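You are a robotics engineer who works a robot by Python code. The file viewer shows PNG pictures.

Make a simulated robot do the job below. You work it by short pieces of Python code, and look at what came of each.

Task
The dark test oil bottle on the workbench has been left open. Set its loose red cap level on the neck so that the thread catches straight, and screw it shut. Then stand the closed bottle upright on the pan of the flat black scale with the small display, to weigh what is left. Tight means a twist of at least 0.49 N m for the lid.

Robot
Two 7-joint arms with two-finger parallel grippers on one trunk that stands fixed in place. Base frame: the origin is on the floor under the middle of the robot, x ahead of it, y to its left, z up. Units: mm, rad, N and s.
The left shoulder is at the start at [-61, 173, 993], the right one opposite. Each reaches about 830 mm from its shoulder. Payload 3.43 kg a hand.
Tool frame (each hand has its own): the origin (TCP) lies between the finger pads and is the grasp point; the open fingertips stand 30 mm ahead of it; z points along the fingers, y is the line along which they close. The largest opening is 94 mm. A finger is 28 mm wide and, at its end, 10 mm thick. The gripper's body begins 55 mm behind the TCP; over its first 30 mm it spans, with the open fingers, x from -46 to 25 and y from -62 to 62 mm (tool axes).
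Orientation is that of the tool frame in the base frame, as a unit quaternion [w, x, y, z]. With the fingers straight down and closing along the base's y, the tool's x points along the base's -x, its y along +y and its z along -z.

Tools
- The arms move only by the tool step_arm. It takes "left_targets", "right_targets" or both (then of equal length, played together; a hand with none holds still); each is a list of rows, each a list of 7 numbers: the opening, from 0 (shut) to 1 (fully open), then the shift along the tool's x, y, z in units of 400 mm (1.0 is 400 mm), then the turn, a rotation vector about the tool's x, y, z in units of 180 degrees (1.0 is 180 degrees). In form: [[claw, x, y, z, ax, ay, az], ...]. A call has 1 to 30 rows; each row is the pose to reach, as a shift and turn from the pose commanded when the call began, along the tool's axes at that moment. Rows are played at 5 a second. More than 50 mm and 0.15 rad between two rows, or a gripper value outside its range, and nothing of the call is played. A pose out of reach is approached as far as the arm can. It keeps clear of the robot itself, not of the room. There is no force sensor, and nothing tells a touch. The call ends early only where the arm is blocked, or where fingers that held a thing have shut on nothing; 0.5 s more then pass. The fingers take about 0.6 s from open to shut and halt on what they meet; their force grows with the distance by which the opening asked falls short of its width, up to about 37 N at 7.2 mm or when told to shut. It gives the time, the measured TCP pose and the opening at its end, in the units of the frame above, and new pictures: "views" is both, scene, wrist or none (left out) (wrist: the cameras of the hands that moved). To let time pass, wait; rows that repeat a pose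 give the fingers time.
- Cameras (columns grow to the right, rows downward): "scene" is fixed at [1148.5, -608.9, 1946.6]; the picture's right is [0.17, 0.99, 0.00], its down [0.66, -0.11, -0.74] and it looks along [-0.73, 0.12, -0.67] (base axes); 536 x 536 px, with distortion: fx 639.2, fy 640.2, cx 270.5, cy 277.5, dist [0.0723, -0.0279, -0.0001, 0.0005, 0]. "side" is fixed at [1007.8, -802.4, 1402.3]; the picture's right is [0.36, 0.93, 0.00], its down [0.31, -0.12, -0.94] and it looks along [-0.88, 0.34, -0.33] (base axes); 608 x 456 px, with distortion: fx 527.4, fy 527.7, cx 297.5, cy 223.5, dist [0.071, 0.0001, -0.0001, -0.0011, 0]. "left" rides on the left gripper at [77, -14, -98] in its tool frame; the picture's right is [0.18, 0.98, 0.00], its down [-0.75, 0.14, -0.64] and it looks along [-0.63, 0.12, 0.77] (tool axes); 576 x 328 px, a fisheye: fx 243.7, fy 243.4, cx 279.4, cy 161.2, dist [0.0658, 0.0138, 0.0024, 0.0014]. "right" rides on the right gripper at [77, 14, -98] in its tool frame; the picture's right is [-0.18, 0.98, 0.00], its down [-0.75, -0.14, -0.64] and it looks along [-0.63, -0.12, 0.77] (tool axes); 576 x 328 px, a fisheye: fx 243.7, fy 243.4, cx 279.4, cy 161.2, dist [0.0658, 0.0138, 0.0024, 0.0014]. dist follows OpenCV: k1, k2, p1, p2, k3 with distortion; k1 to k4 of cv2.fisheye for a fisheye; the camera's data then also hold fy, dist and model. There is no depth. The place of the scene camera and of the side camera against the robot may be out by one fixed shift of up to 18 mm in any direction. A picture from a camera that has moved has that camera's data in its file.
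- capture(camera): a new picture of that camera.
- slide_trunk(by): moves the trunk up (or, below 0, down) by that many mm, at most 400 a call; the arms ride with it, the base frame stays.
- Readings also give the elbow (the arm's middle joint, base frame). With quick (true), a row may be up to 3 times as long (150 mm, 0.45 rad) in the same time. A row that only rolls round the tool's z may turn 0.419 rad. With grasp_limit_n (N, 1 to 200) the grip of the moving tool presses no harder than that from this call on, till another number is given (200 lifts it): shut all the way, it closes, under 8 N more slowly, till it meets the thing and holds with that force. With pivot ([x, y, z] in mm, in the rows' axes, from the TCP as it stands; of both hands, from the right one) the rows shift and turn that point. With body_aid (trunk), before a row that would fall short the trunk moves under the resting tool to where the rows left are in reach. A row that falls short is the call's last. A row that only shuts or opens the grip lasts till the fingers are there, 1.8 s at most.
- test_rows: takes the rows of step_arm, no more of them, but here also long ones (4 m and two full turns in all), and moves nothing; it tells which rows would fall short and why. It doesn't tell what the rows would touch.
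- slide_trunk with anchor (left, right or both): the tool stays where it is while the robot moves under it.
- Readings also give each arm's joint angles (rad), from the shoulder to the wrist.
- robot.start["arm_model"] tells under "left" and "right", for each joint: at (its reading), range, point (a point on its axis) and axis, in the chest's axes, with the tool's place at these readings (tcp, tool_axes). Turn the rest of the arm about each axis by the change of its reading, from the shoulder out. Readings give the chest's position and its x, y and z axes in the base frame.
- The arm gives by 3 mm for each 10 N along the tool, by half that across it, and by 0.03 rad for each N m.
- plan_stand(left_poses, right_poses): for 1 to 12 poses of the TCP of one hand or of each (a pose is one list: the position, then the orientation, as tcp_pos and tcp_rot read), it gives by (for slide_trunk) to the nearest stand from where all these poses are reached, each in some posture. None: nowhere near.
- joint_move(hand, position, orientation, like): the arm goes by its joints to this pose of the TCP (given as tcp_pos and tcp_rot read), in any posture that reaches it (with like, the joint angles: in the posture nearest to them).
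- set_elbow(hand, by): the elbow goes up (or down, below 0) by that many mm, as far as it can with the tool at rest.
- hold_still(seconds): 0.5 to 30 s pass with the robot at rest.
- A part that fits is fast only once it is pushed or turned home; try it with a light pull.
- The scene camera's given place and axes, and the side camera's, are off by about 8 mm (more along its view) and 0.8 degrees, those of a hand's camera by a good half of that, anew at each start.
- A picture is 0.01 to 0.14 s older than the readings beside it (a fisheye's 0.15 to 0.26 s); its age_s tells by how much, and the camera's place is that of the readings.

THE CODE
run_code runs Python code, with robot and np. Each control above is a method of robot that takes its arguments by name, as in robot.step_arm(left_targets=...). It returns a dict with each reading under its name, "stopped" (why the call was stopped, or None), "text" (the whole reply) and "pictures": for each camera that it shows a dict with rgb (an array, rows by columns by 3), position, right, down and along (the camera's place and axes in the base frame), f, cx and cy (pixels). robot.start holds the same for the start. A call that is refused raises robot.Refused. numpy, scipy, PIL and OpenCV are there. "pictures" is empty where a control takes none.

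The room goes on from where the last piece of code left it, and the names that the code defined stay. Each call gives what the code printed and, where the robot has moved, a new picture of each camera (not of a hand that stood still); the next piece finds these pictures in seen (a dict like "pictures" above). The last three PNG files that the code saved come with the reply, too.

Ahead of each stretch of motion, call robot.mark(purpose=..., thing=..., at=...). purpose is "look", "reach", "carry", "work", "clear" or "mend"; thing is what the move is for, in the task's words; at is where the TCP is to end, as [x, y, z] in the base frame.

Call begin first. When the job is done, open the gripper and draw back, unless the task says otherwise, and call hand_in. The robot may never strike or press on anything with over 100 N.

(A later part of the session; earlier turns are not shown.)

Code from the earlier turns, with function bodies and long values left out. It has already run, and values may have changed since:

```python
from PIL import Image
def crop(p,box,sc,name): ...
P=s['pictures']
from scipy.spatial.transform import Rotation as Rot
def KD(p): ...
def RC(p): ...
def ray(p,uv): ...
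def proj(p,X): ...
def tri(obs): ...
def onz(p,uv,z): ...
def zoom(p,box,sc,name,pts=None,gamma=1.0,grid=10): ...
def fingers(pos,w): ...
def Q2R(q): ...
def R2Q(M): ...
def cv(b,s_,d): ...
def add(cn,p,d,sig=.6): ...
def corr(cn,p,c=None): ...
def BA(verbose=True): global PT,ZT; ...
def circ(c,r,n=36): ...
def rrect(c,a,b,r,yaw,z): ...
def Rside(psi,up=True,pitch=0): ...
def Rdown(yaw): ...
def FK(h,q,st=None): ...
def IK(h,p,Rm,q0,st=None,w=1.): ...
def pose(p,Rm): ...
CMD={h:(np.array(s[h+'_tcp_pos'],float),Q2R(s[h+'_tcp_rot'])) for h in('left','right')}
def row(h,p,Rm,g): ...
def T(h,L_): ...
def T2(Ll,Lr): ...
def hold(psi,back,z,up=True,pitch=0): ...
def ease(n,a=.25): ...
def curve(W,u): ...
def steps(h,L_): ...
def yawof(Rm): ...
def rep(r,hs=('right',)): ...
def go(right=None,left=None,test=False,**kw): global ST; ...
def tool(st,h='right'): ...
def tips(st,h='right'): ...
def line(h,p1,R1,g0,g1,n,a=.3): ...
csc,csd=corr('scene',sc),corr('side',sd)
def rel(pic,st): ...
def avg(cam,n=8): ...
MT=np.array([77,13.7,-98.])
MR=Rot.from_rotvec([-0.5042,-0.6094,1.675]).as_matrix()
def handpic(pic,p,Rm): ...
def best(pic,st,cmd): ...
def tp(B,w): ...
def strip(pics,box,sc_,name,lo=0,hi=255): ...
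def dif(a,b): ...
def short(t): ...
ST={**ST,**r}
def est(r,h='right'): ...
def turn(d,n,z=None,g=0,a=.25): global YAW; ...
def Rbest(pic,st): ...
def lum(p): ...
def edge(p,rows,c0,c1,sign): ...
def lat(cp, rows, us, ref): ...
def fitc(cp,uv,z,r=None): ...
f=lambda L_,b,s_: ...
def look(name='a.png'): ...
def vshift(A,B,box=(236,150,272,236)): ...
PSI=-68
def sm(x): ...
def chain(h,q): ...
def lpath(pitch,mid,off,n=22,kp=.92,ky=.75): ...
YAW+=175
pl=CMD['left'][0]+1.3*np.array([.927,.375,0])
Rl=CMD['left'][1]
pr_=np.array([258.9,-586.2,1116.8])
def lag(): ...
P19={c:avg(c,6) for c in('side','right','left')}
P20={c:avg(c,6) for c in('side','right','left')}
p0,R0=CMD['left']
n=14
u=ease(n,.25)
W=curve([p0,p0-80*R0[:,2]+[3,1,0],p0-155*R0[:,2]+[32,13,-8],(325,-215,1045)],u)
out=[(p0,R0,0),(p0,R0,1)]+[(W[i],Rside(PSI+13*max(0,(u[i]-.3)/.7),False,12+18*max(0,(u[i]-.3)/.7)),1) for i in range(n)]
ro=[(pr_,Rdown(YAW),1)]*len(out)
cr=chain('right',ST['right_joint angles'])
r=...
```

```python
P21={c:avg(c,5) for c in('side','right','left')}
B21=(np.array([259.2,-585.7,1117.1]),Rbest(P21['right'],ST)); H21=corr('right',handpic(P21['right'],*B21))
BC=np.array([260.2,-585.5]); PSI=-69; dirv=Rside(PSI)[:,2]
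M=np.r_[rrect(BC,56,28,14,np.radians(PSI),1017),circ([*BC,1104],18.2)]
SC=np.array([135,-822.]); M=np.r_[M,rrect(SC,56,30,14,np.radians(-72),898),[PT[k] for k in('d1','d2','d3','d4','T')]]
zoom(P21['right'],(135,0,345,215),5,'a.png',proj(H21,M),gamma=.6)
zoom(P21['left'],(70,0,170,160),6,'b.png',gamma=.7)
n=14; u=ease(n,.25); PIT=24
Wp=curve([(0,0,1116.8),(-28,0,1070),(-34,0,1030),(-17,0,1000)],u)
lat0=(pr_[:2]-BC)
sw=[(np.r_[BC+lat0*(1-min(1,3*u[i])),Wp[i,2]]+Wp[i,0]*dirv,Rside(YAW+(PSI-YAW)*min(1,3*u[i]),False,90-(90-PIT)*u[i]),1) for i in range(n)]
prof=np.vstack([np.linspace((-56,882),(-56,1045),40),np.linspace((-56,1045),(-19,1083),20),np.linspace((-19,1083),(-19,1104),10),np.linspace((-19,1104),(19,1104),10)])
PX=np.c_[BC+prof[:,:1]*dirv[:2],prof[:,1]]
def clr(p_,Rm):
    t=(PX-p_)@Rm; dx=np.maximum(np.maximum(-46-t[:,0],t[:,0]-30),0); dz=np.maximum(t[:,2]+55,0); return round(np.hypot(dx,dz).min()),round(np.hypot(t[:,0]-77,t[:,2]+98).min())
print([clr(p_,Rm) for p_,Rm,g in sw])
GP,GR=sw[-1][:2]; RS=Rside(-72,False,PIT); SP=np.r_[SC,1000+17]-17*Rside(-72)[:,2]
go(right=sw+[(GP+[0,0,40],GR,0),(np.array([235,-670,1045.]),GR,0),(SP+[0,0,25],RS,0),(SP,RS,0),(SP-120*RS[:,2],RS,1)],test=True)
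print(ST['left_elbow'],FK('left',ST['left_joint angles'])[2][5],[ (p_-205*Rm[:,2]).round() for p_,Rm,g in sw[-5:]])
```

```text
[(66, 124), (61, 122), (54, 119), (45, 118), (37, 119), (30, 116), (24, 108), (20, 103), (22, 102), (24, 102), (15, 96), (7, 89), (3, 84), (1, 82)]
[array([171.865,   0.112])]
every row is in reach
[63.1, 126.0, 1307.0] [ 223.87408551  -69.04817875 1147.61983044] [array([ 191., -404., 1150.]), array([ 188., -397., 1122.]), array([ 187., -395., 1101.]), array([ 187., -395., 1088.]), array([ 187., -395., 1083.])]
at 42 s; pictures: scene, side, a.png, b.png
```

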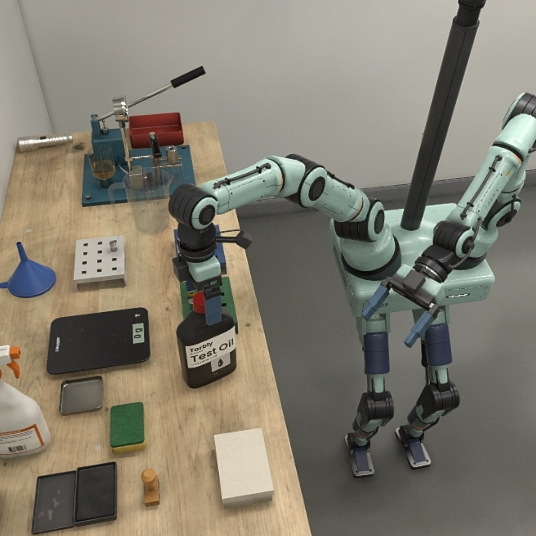

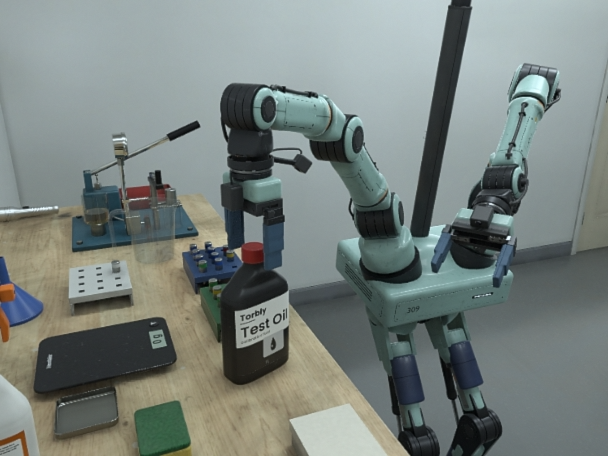

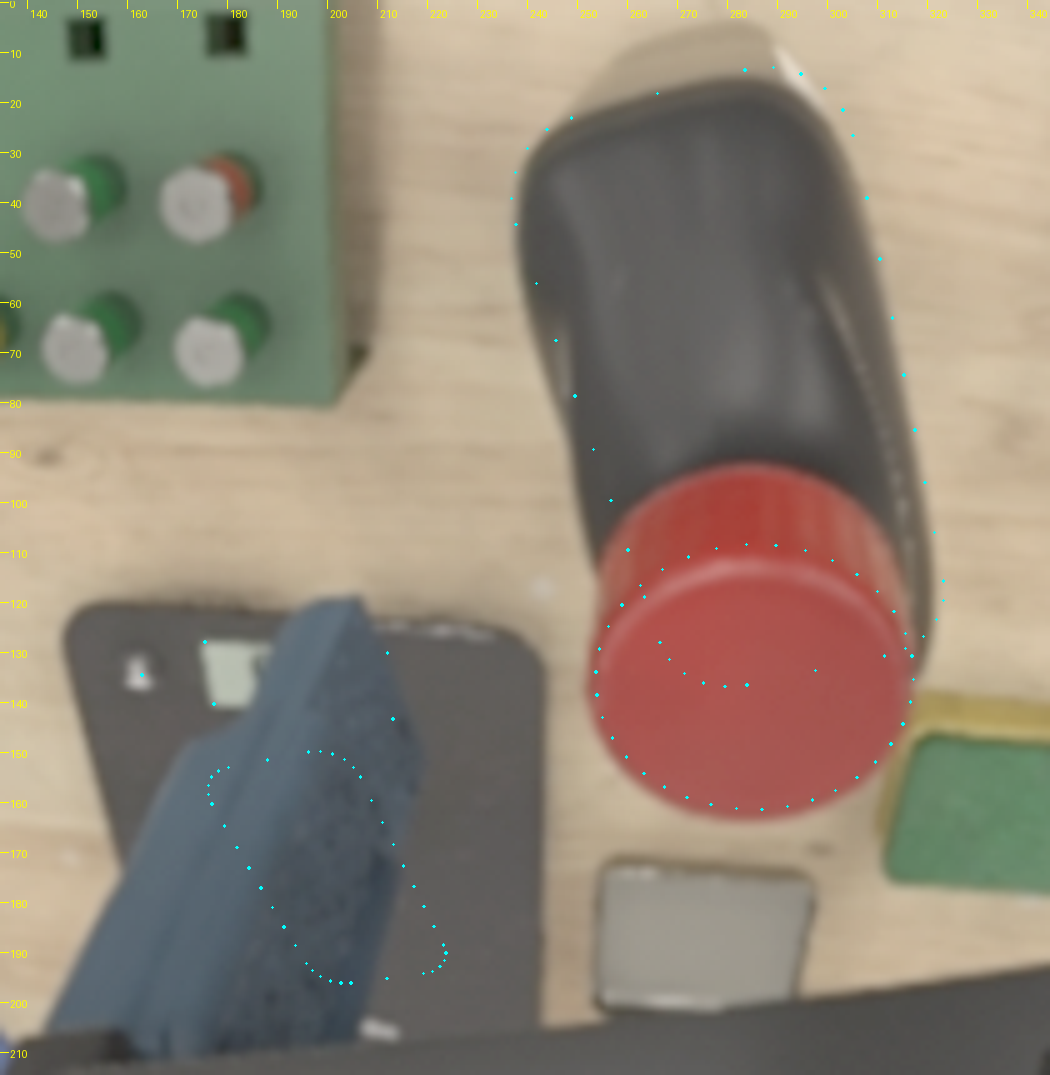

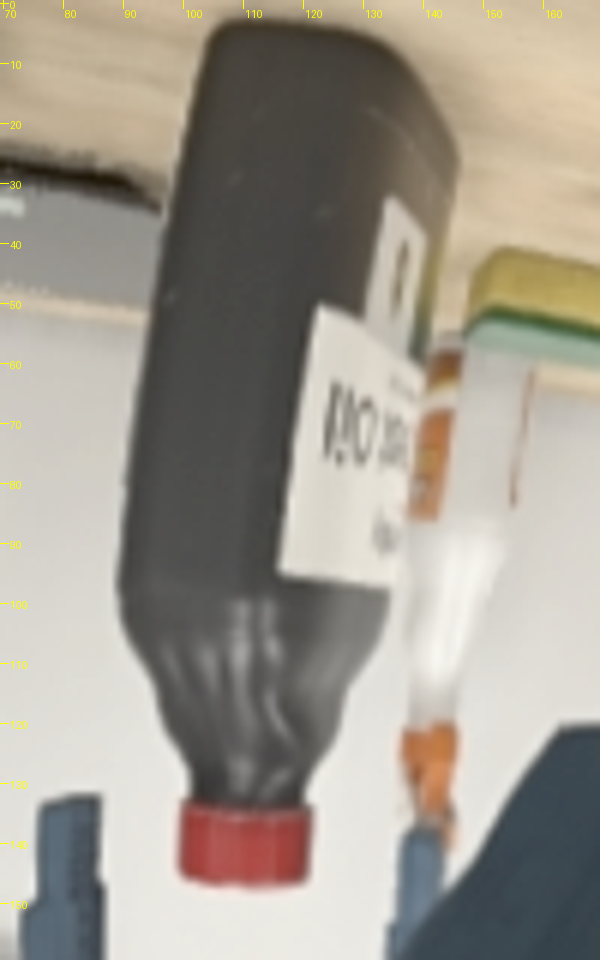

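```python
BC=np.array([259.3,-586.3]); PIT=20
Wp=curve([(0,0,1116.8),(-28,0,1070),(-34,0,1030),(-20,0,1001)],u); lat0=(pr_[:2]-BC)
sw=[(np.r_[BC+lat0*(1-min(1,3*u[i])),Wp[i,2]]+Wp[i,0]*dirv,Rside(YAW+(PSI-YAW)*min(1,3*u[i]),False,90-(90-PIT)*u[i]),1) for i in range(n)]
print([clr(p_,Rm)[0] for p_,Rm,g in sw])
GP,GR=sw[-1][:2]; SP=np.r_[SC,1001+17]-20*dirv
if go(right=sw+[(GP+[0,0,40],GR,0),(np.array([235,-670,1045.]),GR,0),(SP+[0,0,25],GR,0),(SP,GR,0),(SP-120*GR[:,2],GR,1)],test=True):
    robot.mark(purpose='reach',thing='closed test oil bottle',at=list(map(float,GP)))
    r=go(right=sw+[(GP,GR,0)]); est(r); print(r['right_elbow'])
```

```text
[66, 61, 54, 45, 38, 31, 26, 23, 25, 25, 17, 11, 7, 6]
[array([171.071,   0.118])]
every row is in reach
right pos [ 252.9 -568.7 1001.2] err [ 0.8 -1.1  0.2] roterr(base) [-0.0001 -0.0027  0.0016] w 61.1 q [0.604, -0.021, -0.031, 2.267, -2.395, 0.86, 2.583]
t 46.4 stopped None chest [-84.9, 0.3, 1012.2]
est [[253.8, -567.0, 1001.0], [252.9, -568.7, 1001.2], [252.8, -567.2, 1001.9]] mean err [ 1.  -0.   0.4]
[7.3, -301.5, 1297.8]
at 46 s; pictures: scene, right, side
```

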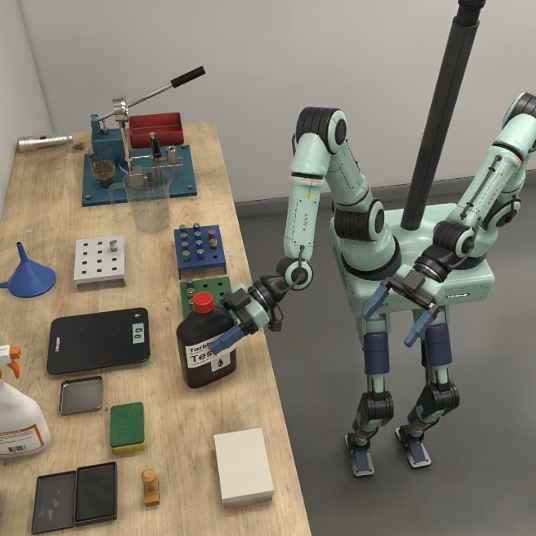

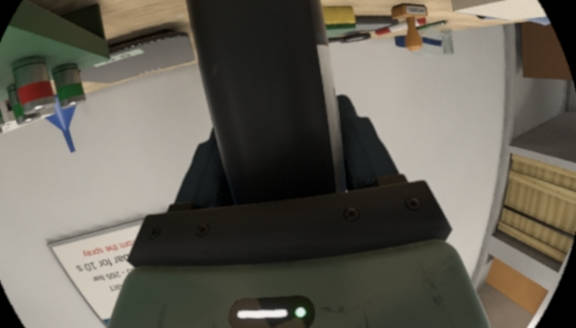

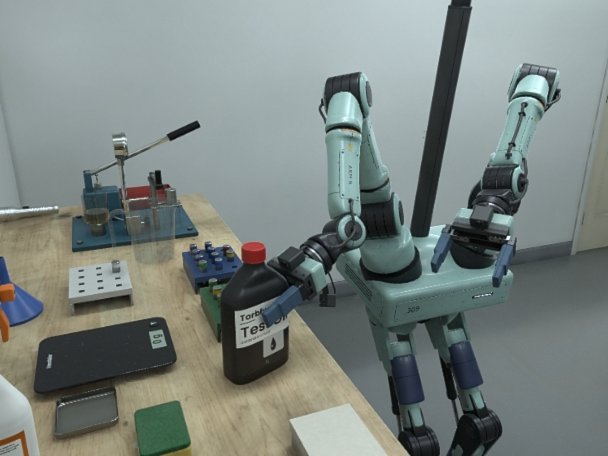

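```python
P22={c:avg(c,3) for c in('side','right')}
SP=np.r_[SC,1001+18.5]-20*dirv
n=16;u=ease(n,.28)
W=curve([GP,GP+[0,-6,30],(238,-660,1050),(150,-780,1046),SP+[0,0,14]],u)
path=[(w,GR,0) for w in W]
if go(right=path+[(SP,GR,0),(SP-100*GR[:,2]+[0,0,20],GR,1)],test=True):
    robot.mark(purpose='carry',thing='closed test oil bottle',at=list(map(float,SP)))
    r=go(right=path); est(r)
    P23={c:avg(c,4) for c in('side','scene','right')}
    M=np.r_[rrect(SC,56,28,14,np.radians(PSI),882+32.5),rrect(SC,56,28,14,np.radians(PSI),1017+32.5),circ([*SC,1104+32.5],18.5)]
    zoom(P23['side'],(25,190,185,400),5,'a.png',proj(csd,M),gamma=.6)
    zoom(P23['scene'],(35,230,165,385),6,'b.png',proj(csc,M),gamma=.6)
```

```text
[array([108.481,   0.   ])]
right hand would fall short: row 18 (row 18: joint 1, 5 at its end (1 is at the shoulder); short by 93.0 mm and 0.0 rad; another posture of the arm reaches the last pose; with body_aid the robot looks for a place from which the rows are in reach)
at 46 s; pictures: scene, side
```

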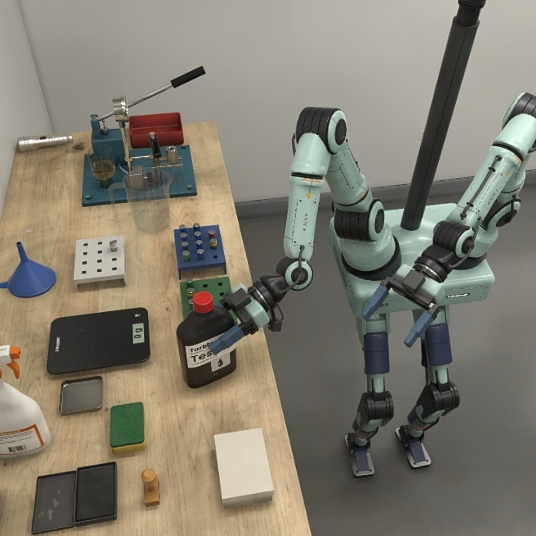

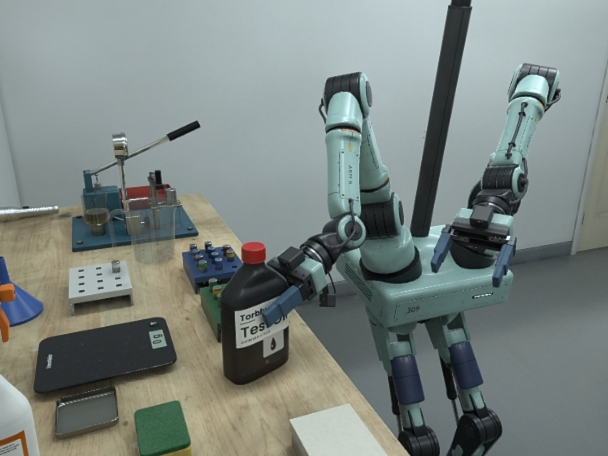

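```python
PS2=-92; RS=Rside(PS2,False,PIT); SP=np.r_[SC,1001+18.5]-20*Rside(PS2)[:,2]
W=curve([GP,GP+[0,-6,30],(238,-660,1050),(155,-780,1046),SP+[0,0,14]],u)
path=[(W[i],Rside(PSI+(PS2-PSI)*np.clip((u[i]-.06)/.8,0,1),False,PIT),0) for i in range(n)]
q=np.array(ST['right_joint angles'])
for p_,Rm,g in path[1::2]+[(SP-110*RS[:,2]+[0,0,20],RS,1)]:
    q,e=IK('right',p_,Rm,q); print(q.round(2),round(e,1),FK('right',q)[2][3].round(),(p_+Rm@MT).round())
if go(right=path+[(SP,RS,0),(SP-110*RS[:,2]+[0,0,20],RS,1)],test=True):
    robot.mark(purpose='carry',thing='closed test oil bottle',at=list(map(float,SP)))
    r=go(right=path); est(r); print(r['right_elbow'])
    P23={c:avg(c,4) for c in('side','scene','right')}
    M=np.r_[rrect(SC,56,28,14,np.radians(PS2),882+32.5),rrect(SC,56,28,14,np.radians(PS2),1017+32.5),circ([*SC,1104+32.5],18.5)]
    zoom(P23['side'],(25,190,185,400),5,'a.png',proj(csd,M),gamma=.6)
    zoom(P23['scene'],(35,230,165,385),6,'b.png',proj(csc,M),gamma=.6)
```

```text
[ 0.6  -0.05 -0.03  2.26 -2.36  0.83  2.54] 0.0 [   1. -295. 1303.] [ 222. -453.  976.]
[ 0.6  -0.08 -0.02  2.19 -2.24  0.8   2.42] 0.0 [  -5. -291. 1306.] [ 227. -465.  998.]
[ 0.65 -0.02 -0.07  2.02 -2.17  0.73  2.34] 0.0 [   8. -303. 1298.] [ 229. -517. 1010.]
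[ 0.7   0.06 -0.12  1.87 -2.1   0.67  2.29] 0.0 [  24. -319. 1287.] [ 224. -566. 1011.]
[ 0.76  0.12 -0.17  1.76 -2.04  0.61  2.25] 0.0 [  32. -333. 1276.] [ 205. -610. 1010.]
[ 0.83  0.19 -0.21  1.64 -1.97  0.56  2.21] 0.0 [  39. -350. 1263.] [ 181. -651. 1008.]
[ 0.89  0.23 -0.24  1.59 -2.01  0.48  2.26] 0.0 [  42. -362. 1253.] [ 161. -676. 1000.]
[ 0.91  0.25 -0.24  1.57 -2.05  0.46  2.3 ] 0.0 [  42. -367. 1249.] [ 154. -684.  995.]
[ 0.82 -0.05 -0.13  1.92 -1.98  0.67  2.21] 0.0 [  -5. -299. 1303.] [ 157. -581. 1038.]
[array([118.342,   0.044])]
every row is in reach
right pos [ 135.5 -801.9 1034.5] err [-0.2  0.1  1. ] roterr(base) [ 0.0017 -0.0032  0.0008] w 61.1 q [0.96, 0.246, -0.182, 1.578, -2.04, 0.471, 2.283]
t 50.9 stopped None chest [-84.8, -0.3, 1012.3]
est [[136.5, -800.9, 1032.7], [135.5, -801.9, 1034.5], [137.3, -801.9, 1033.7]] mean err [0.7 0.4 0.1]
[37.5, -366.0, 1249.6]
at 51 s; pictures: scene, right, side, a.png, b.png
```

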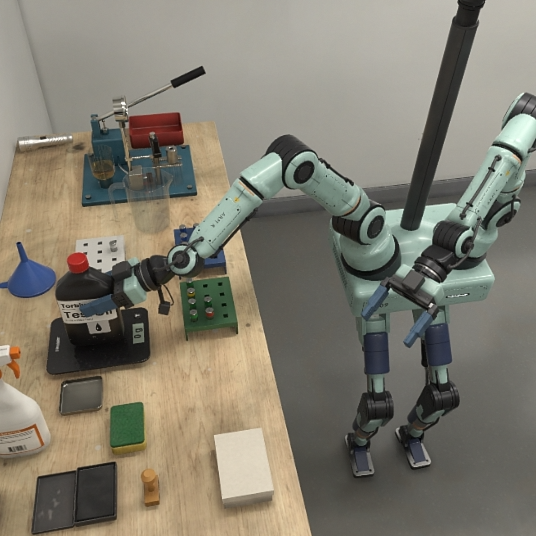

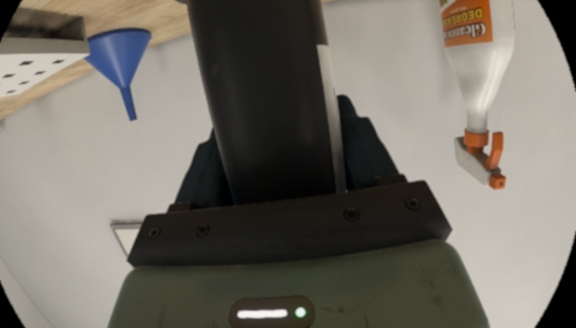

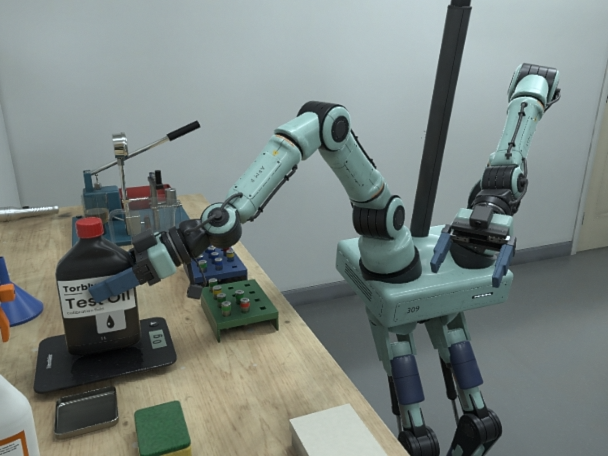

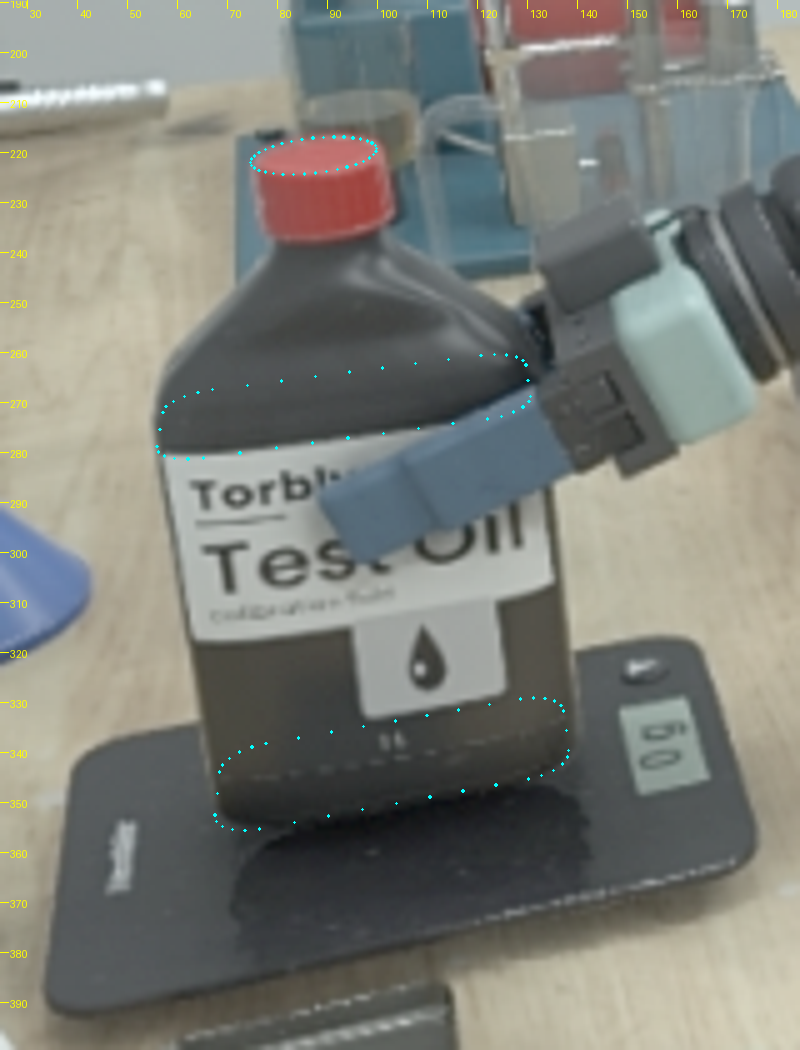

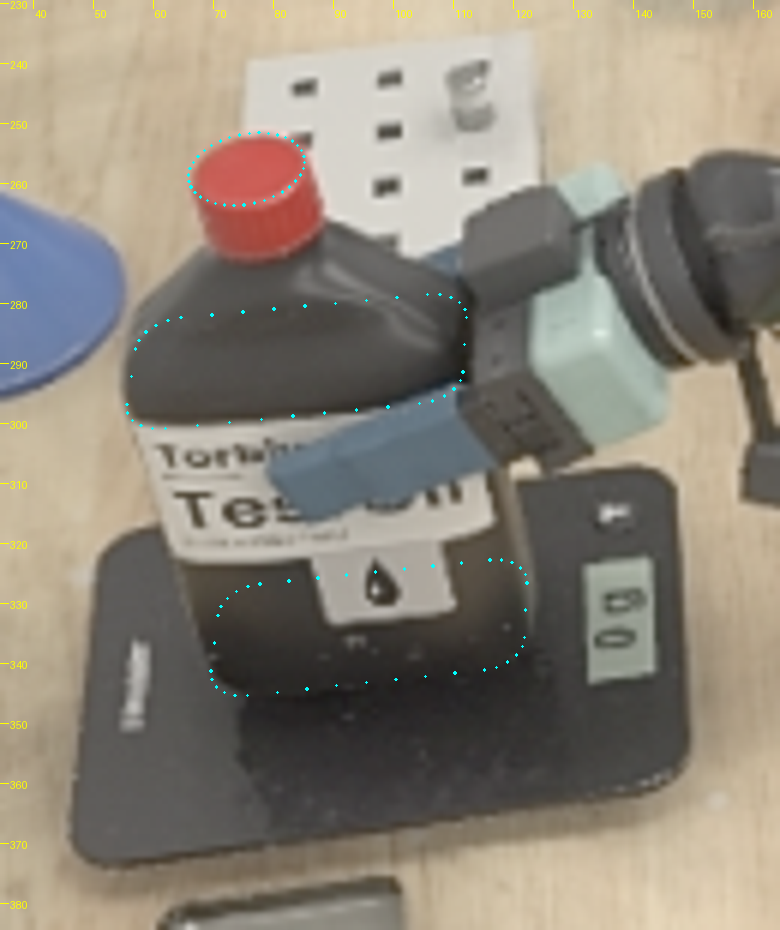

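```python
r=go(right=line('right',SP+[-.5,-1,-1.5],RS,0,0,7,.35)); est(r)
def disp(name='a.png'):
    p=avg('scene',6); im=Image.fromarray(p['rgb']).crop((122,305,155,355)).resize((33*16,50*16),Image.BICUBIC).rotate(-90,expand=True); im.save(name)
disp(); zoom(avg('side',4),(25,190,185,400),5,'b.png',gamma=.6)
```

```text
right pos [ 134.6 -804.  1019. ] err [-0.6 -1.   1. ] roterr(base) [-0.0014 -0.0039 -0.0003] w 61.1 q [0.972, 0.272, -0.176, 1.585, -2.105, 0.485, 2.356]
t 52.5 stopped None chest [-84.8, -0.3, 1012.3]
est [[135.4, -803.0, 1019.2], [134.6, -804.0, 1019.0], [136.2, -804.5, 1018.6]] mean err [ 0.2 -0.8  0.9]
at 53 s; pictures: scene, right, side, a.png, b.png
```

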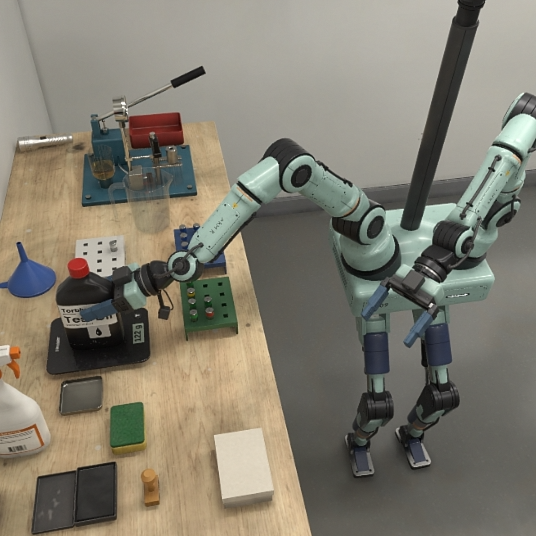

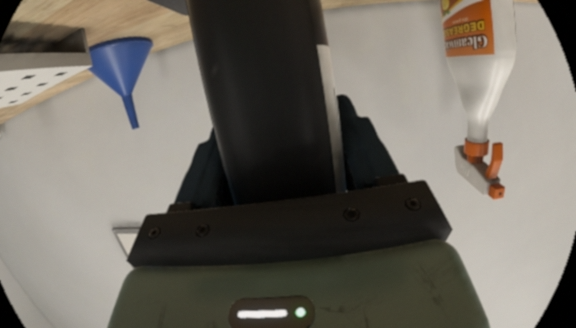

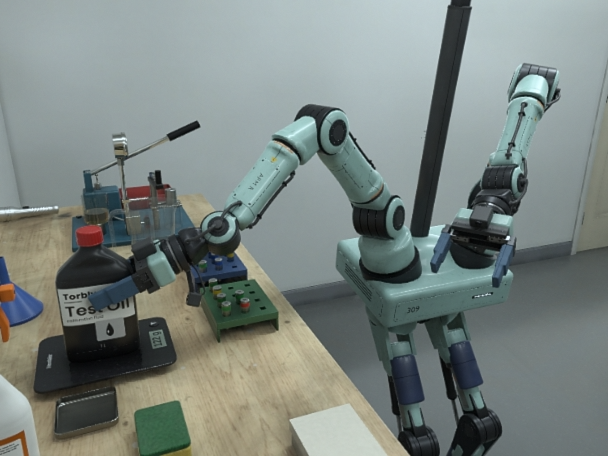

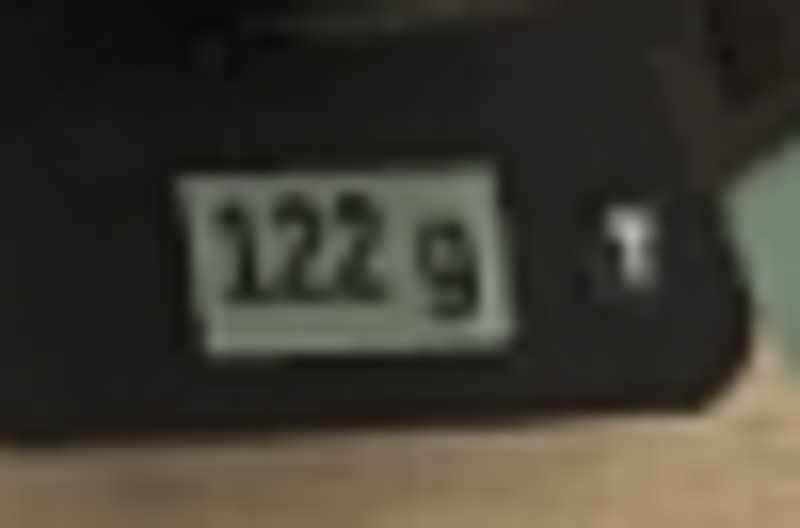

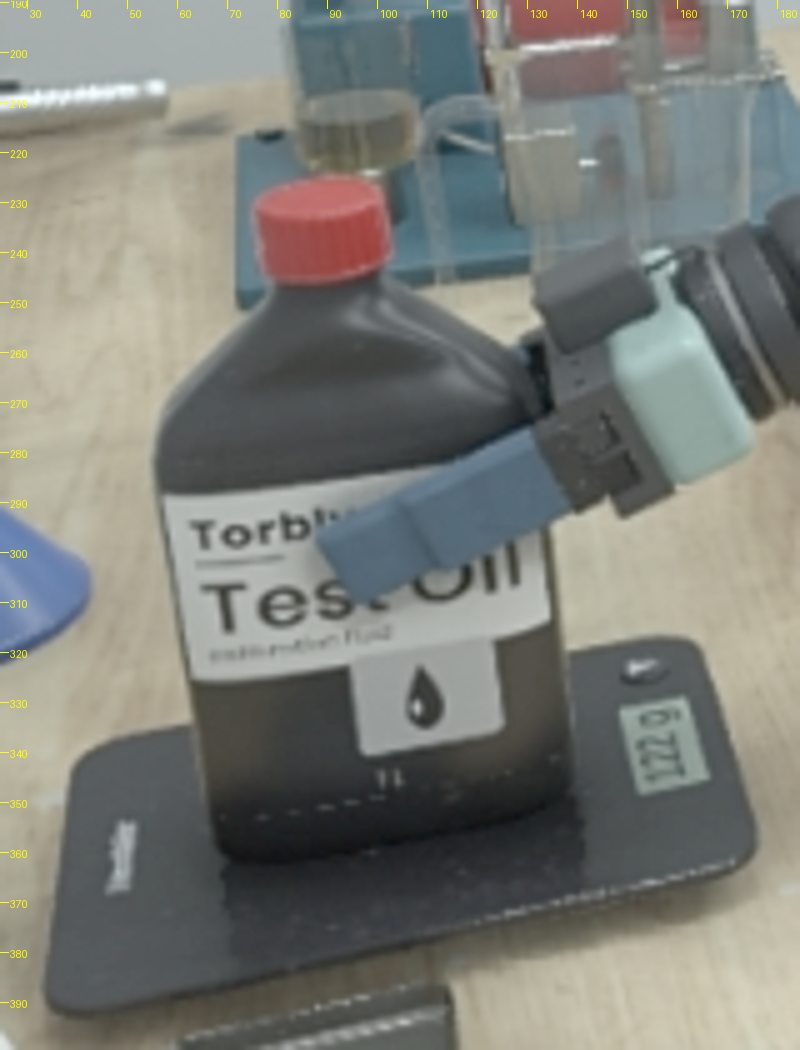

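```python
p0=CMD['right'][0]; END=p0-150*RS[:,2]+[0,0,45]
path=[(p0,RS,1)]+line('right',END,RS,1,1,10,.3)
if go(right=path,test=True):
    robot.mark(purpose='clear',thing='closed test oil bottle',at=list(map(float,END)))
    r=go(right=path)
    disp(); PF={c:avg(c,4) for c in('side','scene')}
    zoom(PF['side'],(25,190,185,400),5,'b.png',gamma=.6)
    strip([dif(PF['scene'],P['scene'])],(0,50,320,536),2,'c.png')
```

```text
[array([24.387,  0.   ])]
every row is in reach
right pos [ 141.4 -662.3 1113.3] err [ 1.3 -0.2 -1. ] roterr(base) [-0.0002 -0.0028 -0.0011] w 93.9 q [0.799, -0.187, -0.058, 1.979, -1.836, 0.73, 2.053]
t 56.2 stopped None chest [-84.9, 0.3, 1012.3]
at 56 s; pictures: scene, right, side, a.png, b.png, c.png
```

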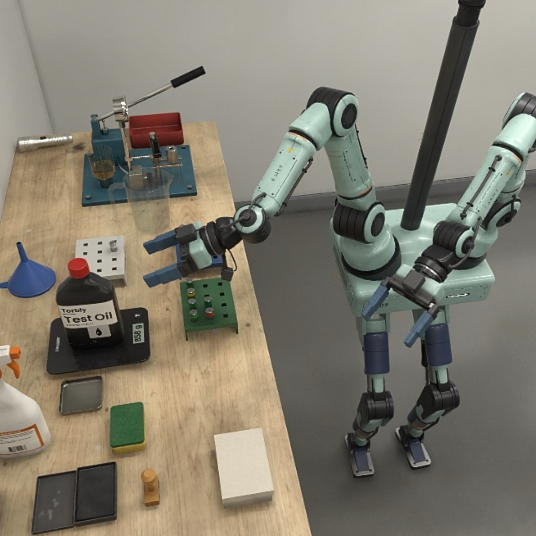

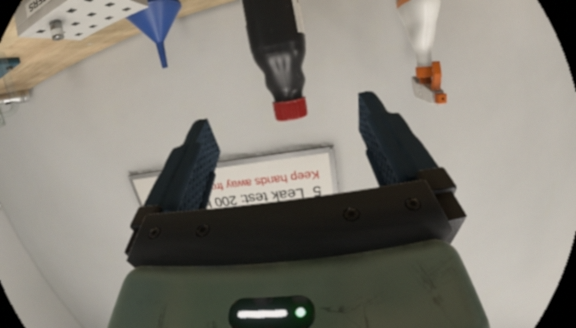

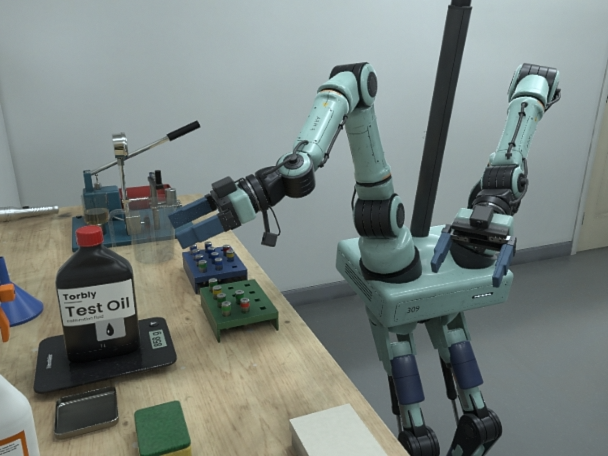

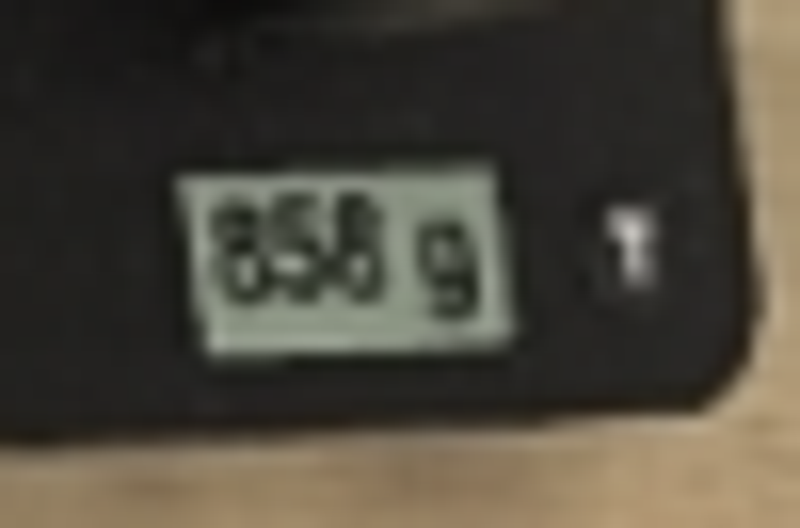

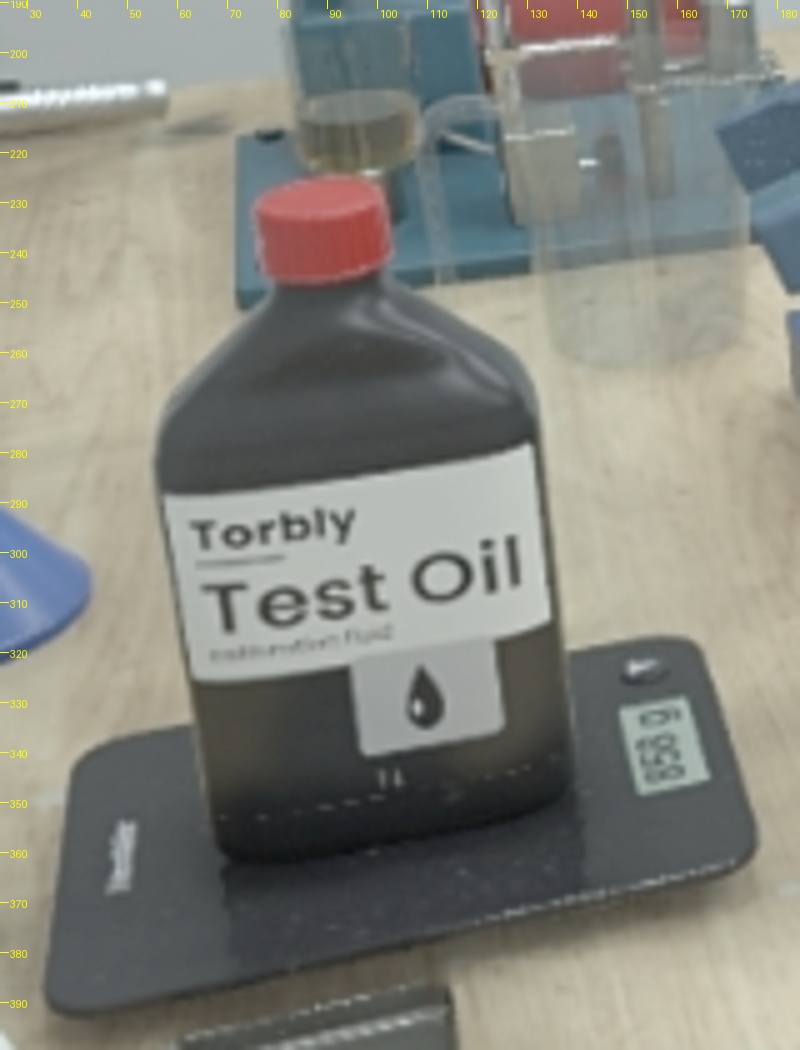

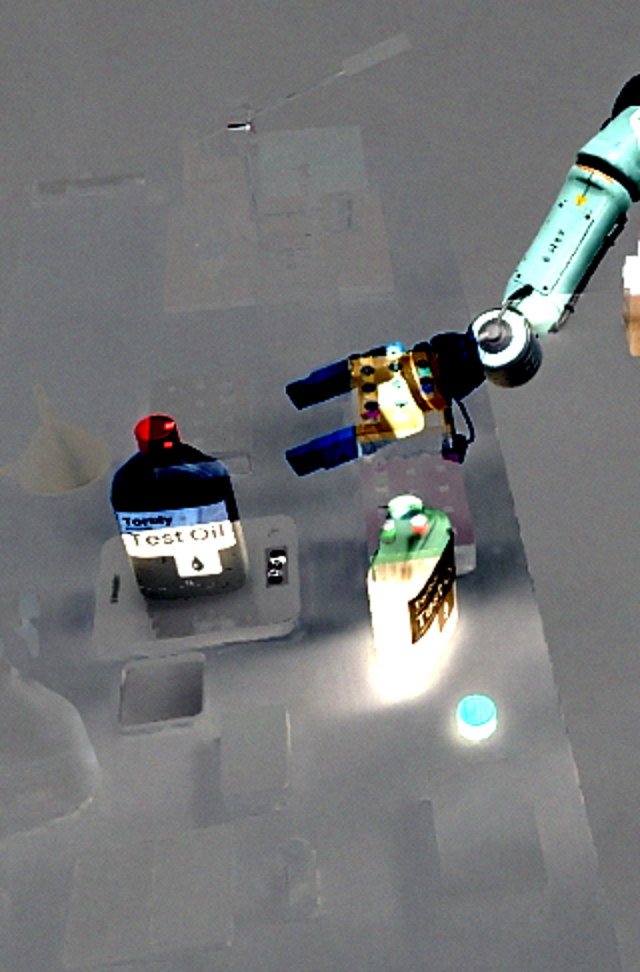

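Request:
hand_in()

```text
Handed in.
```

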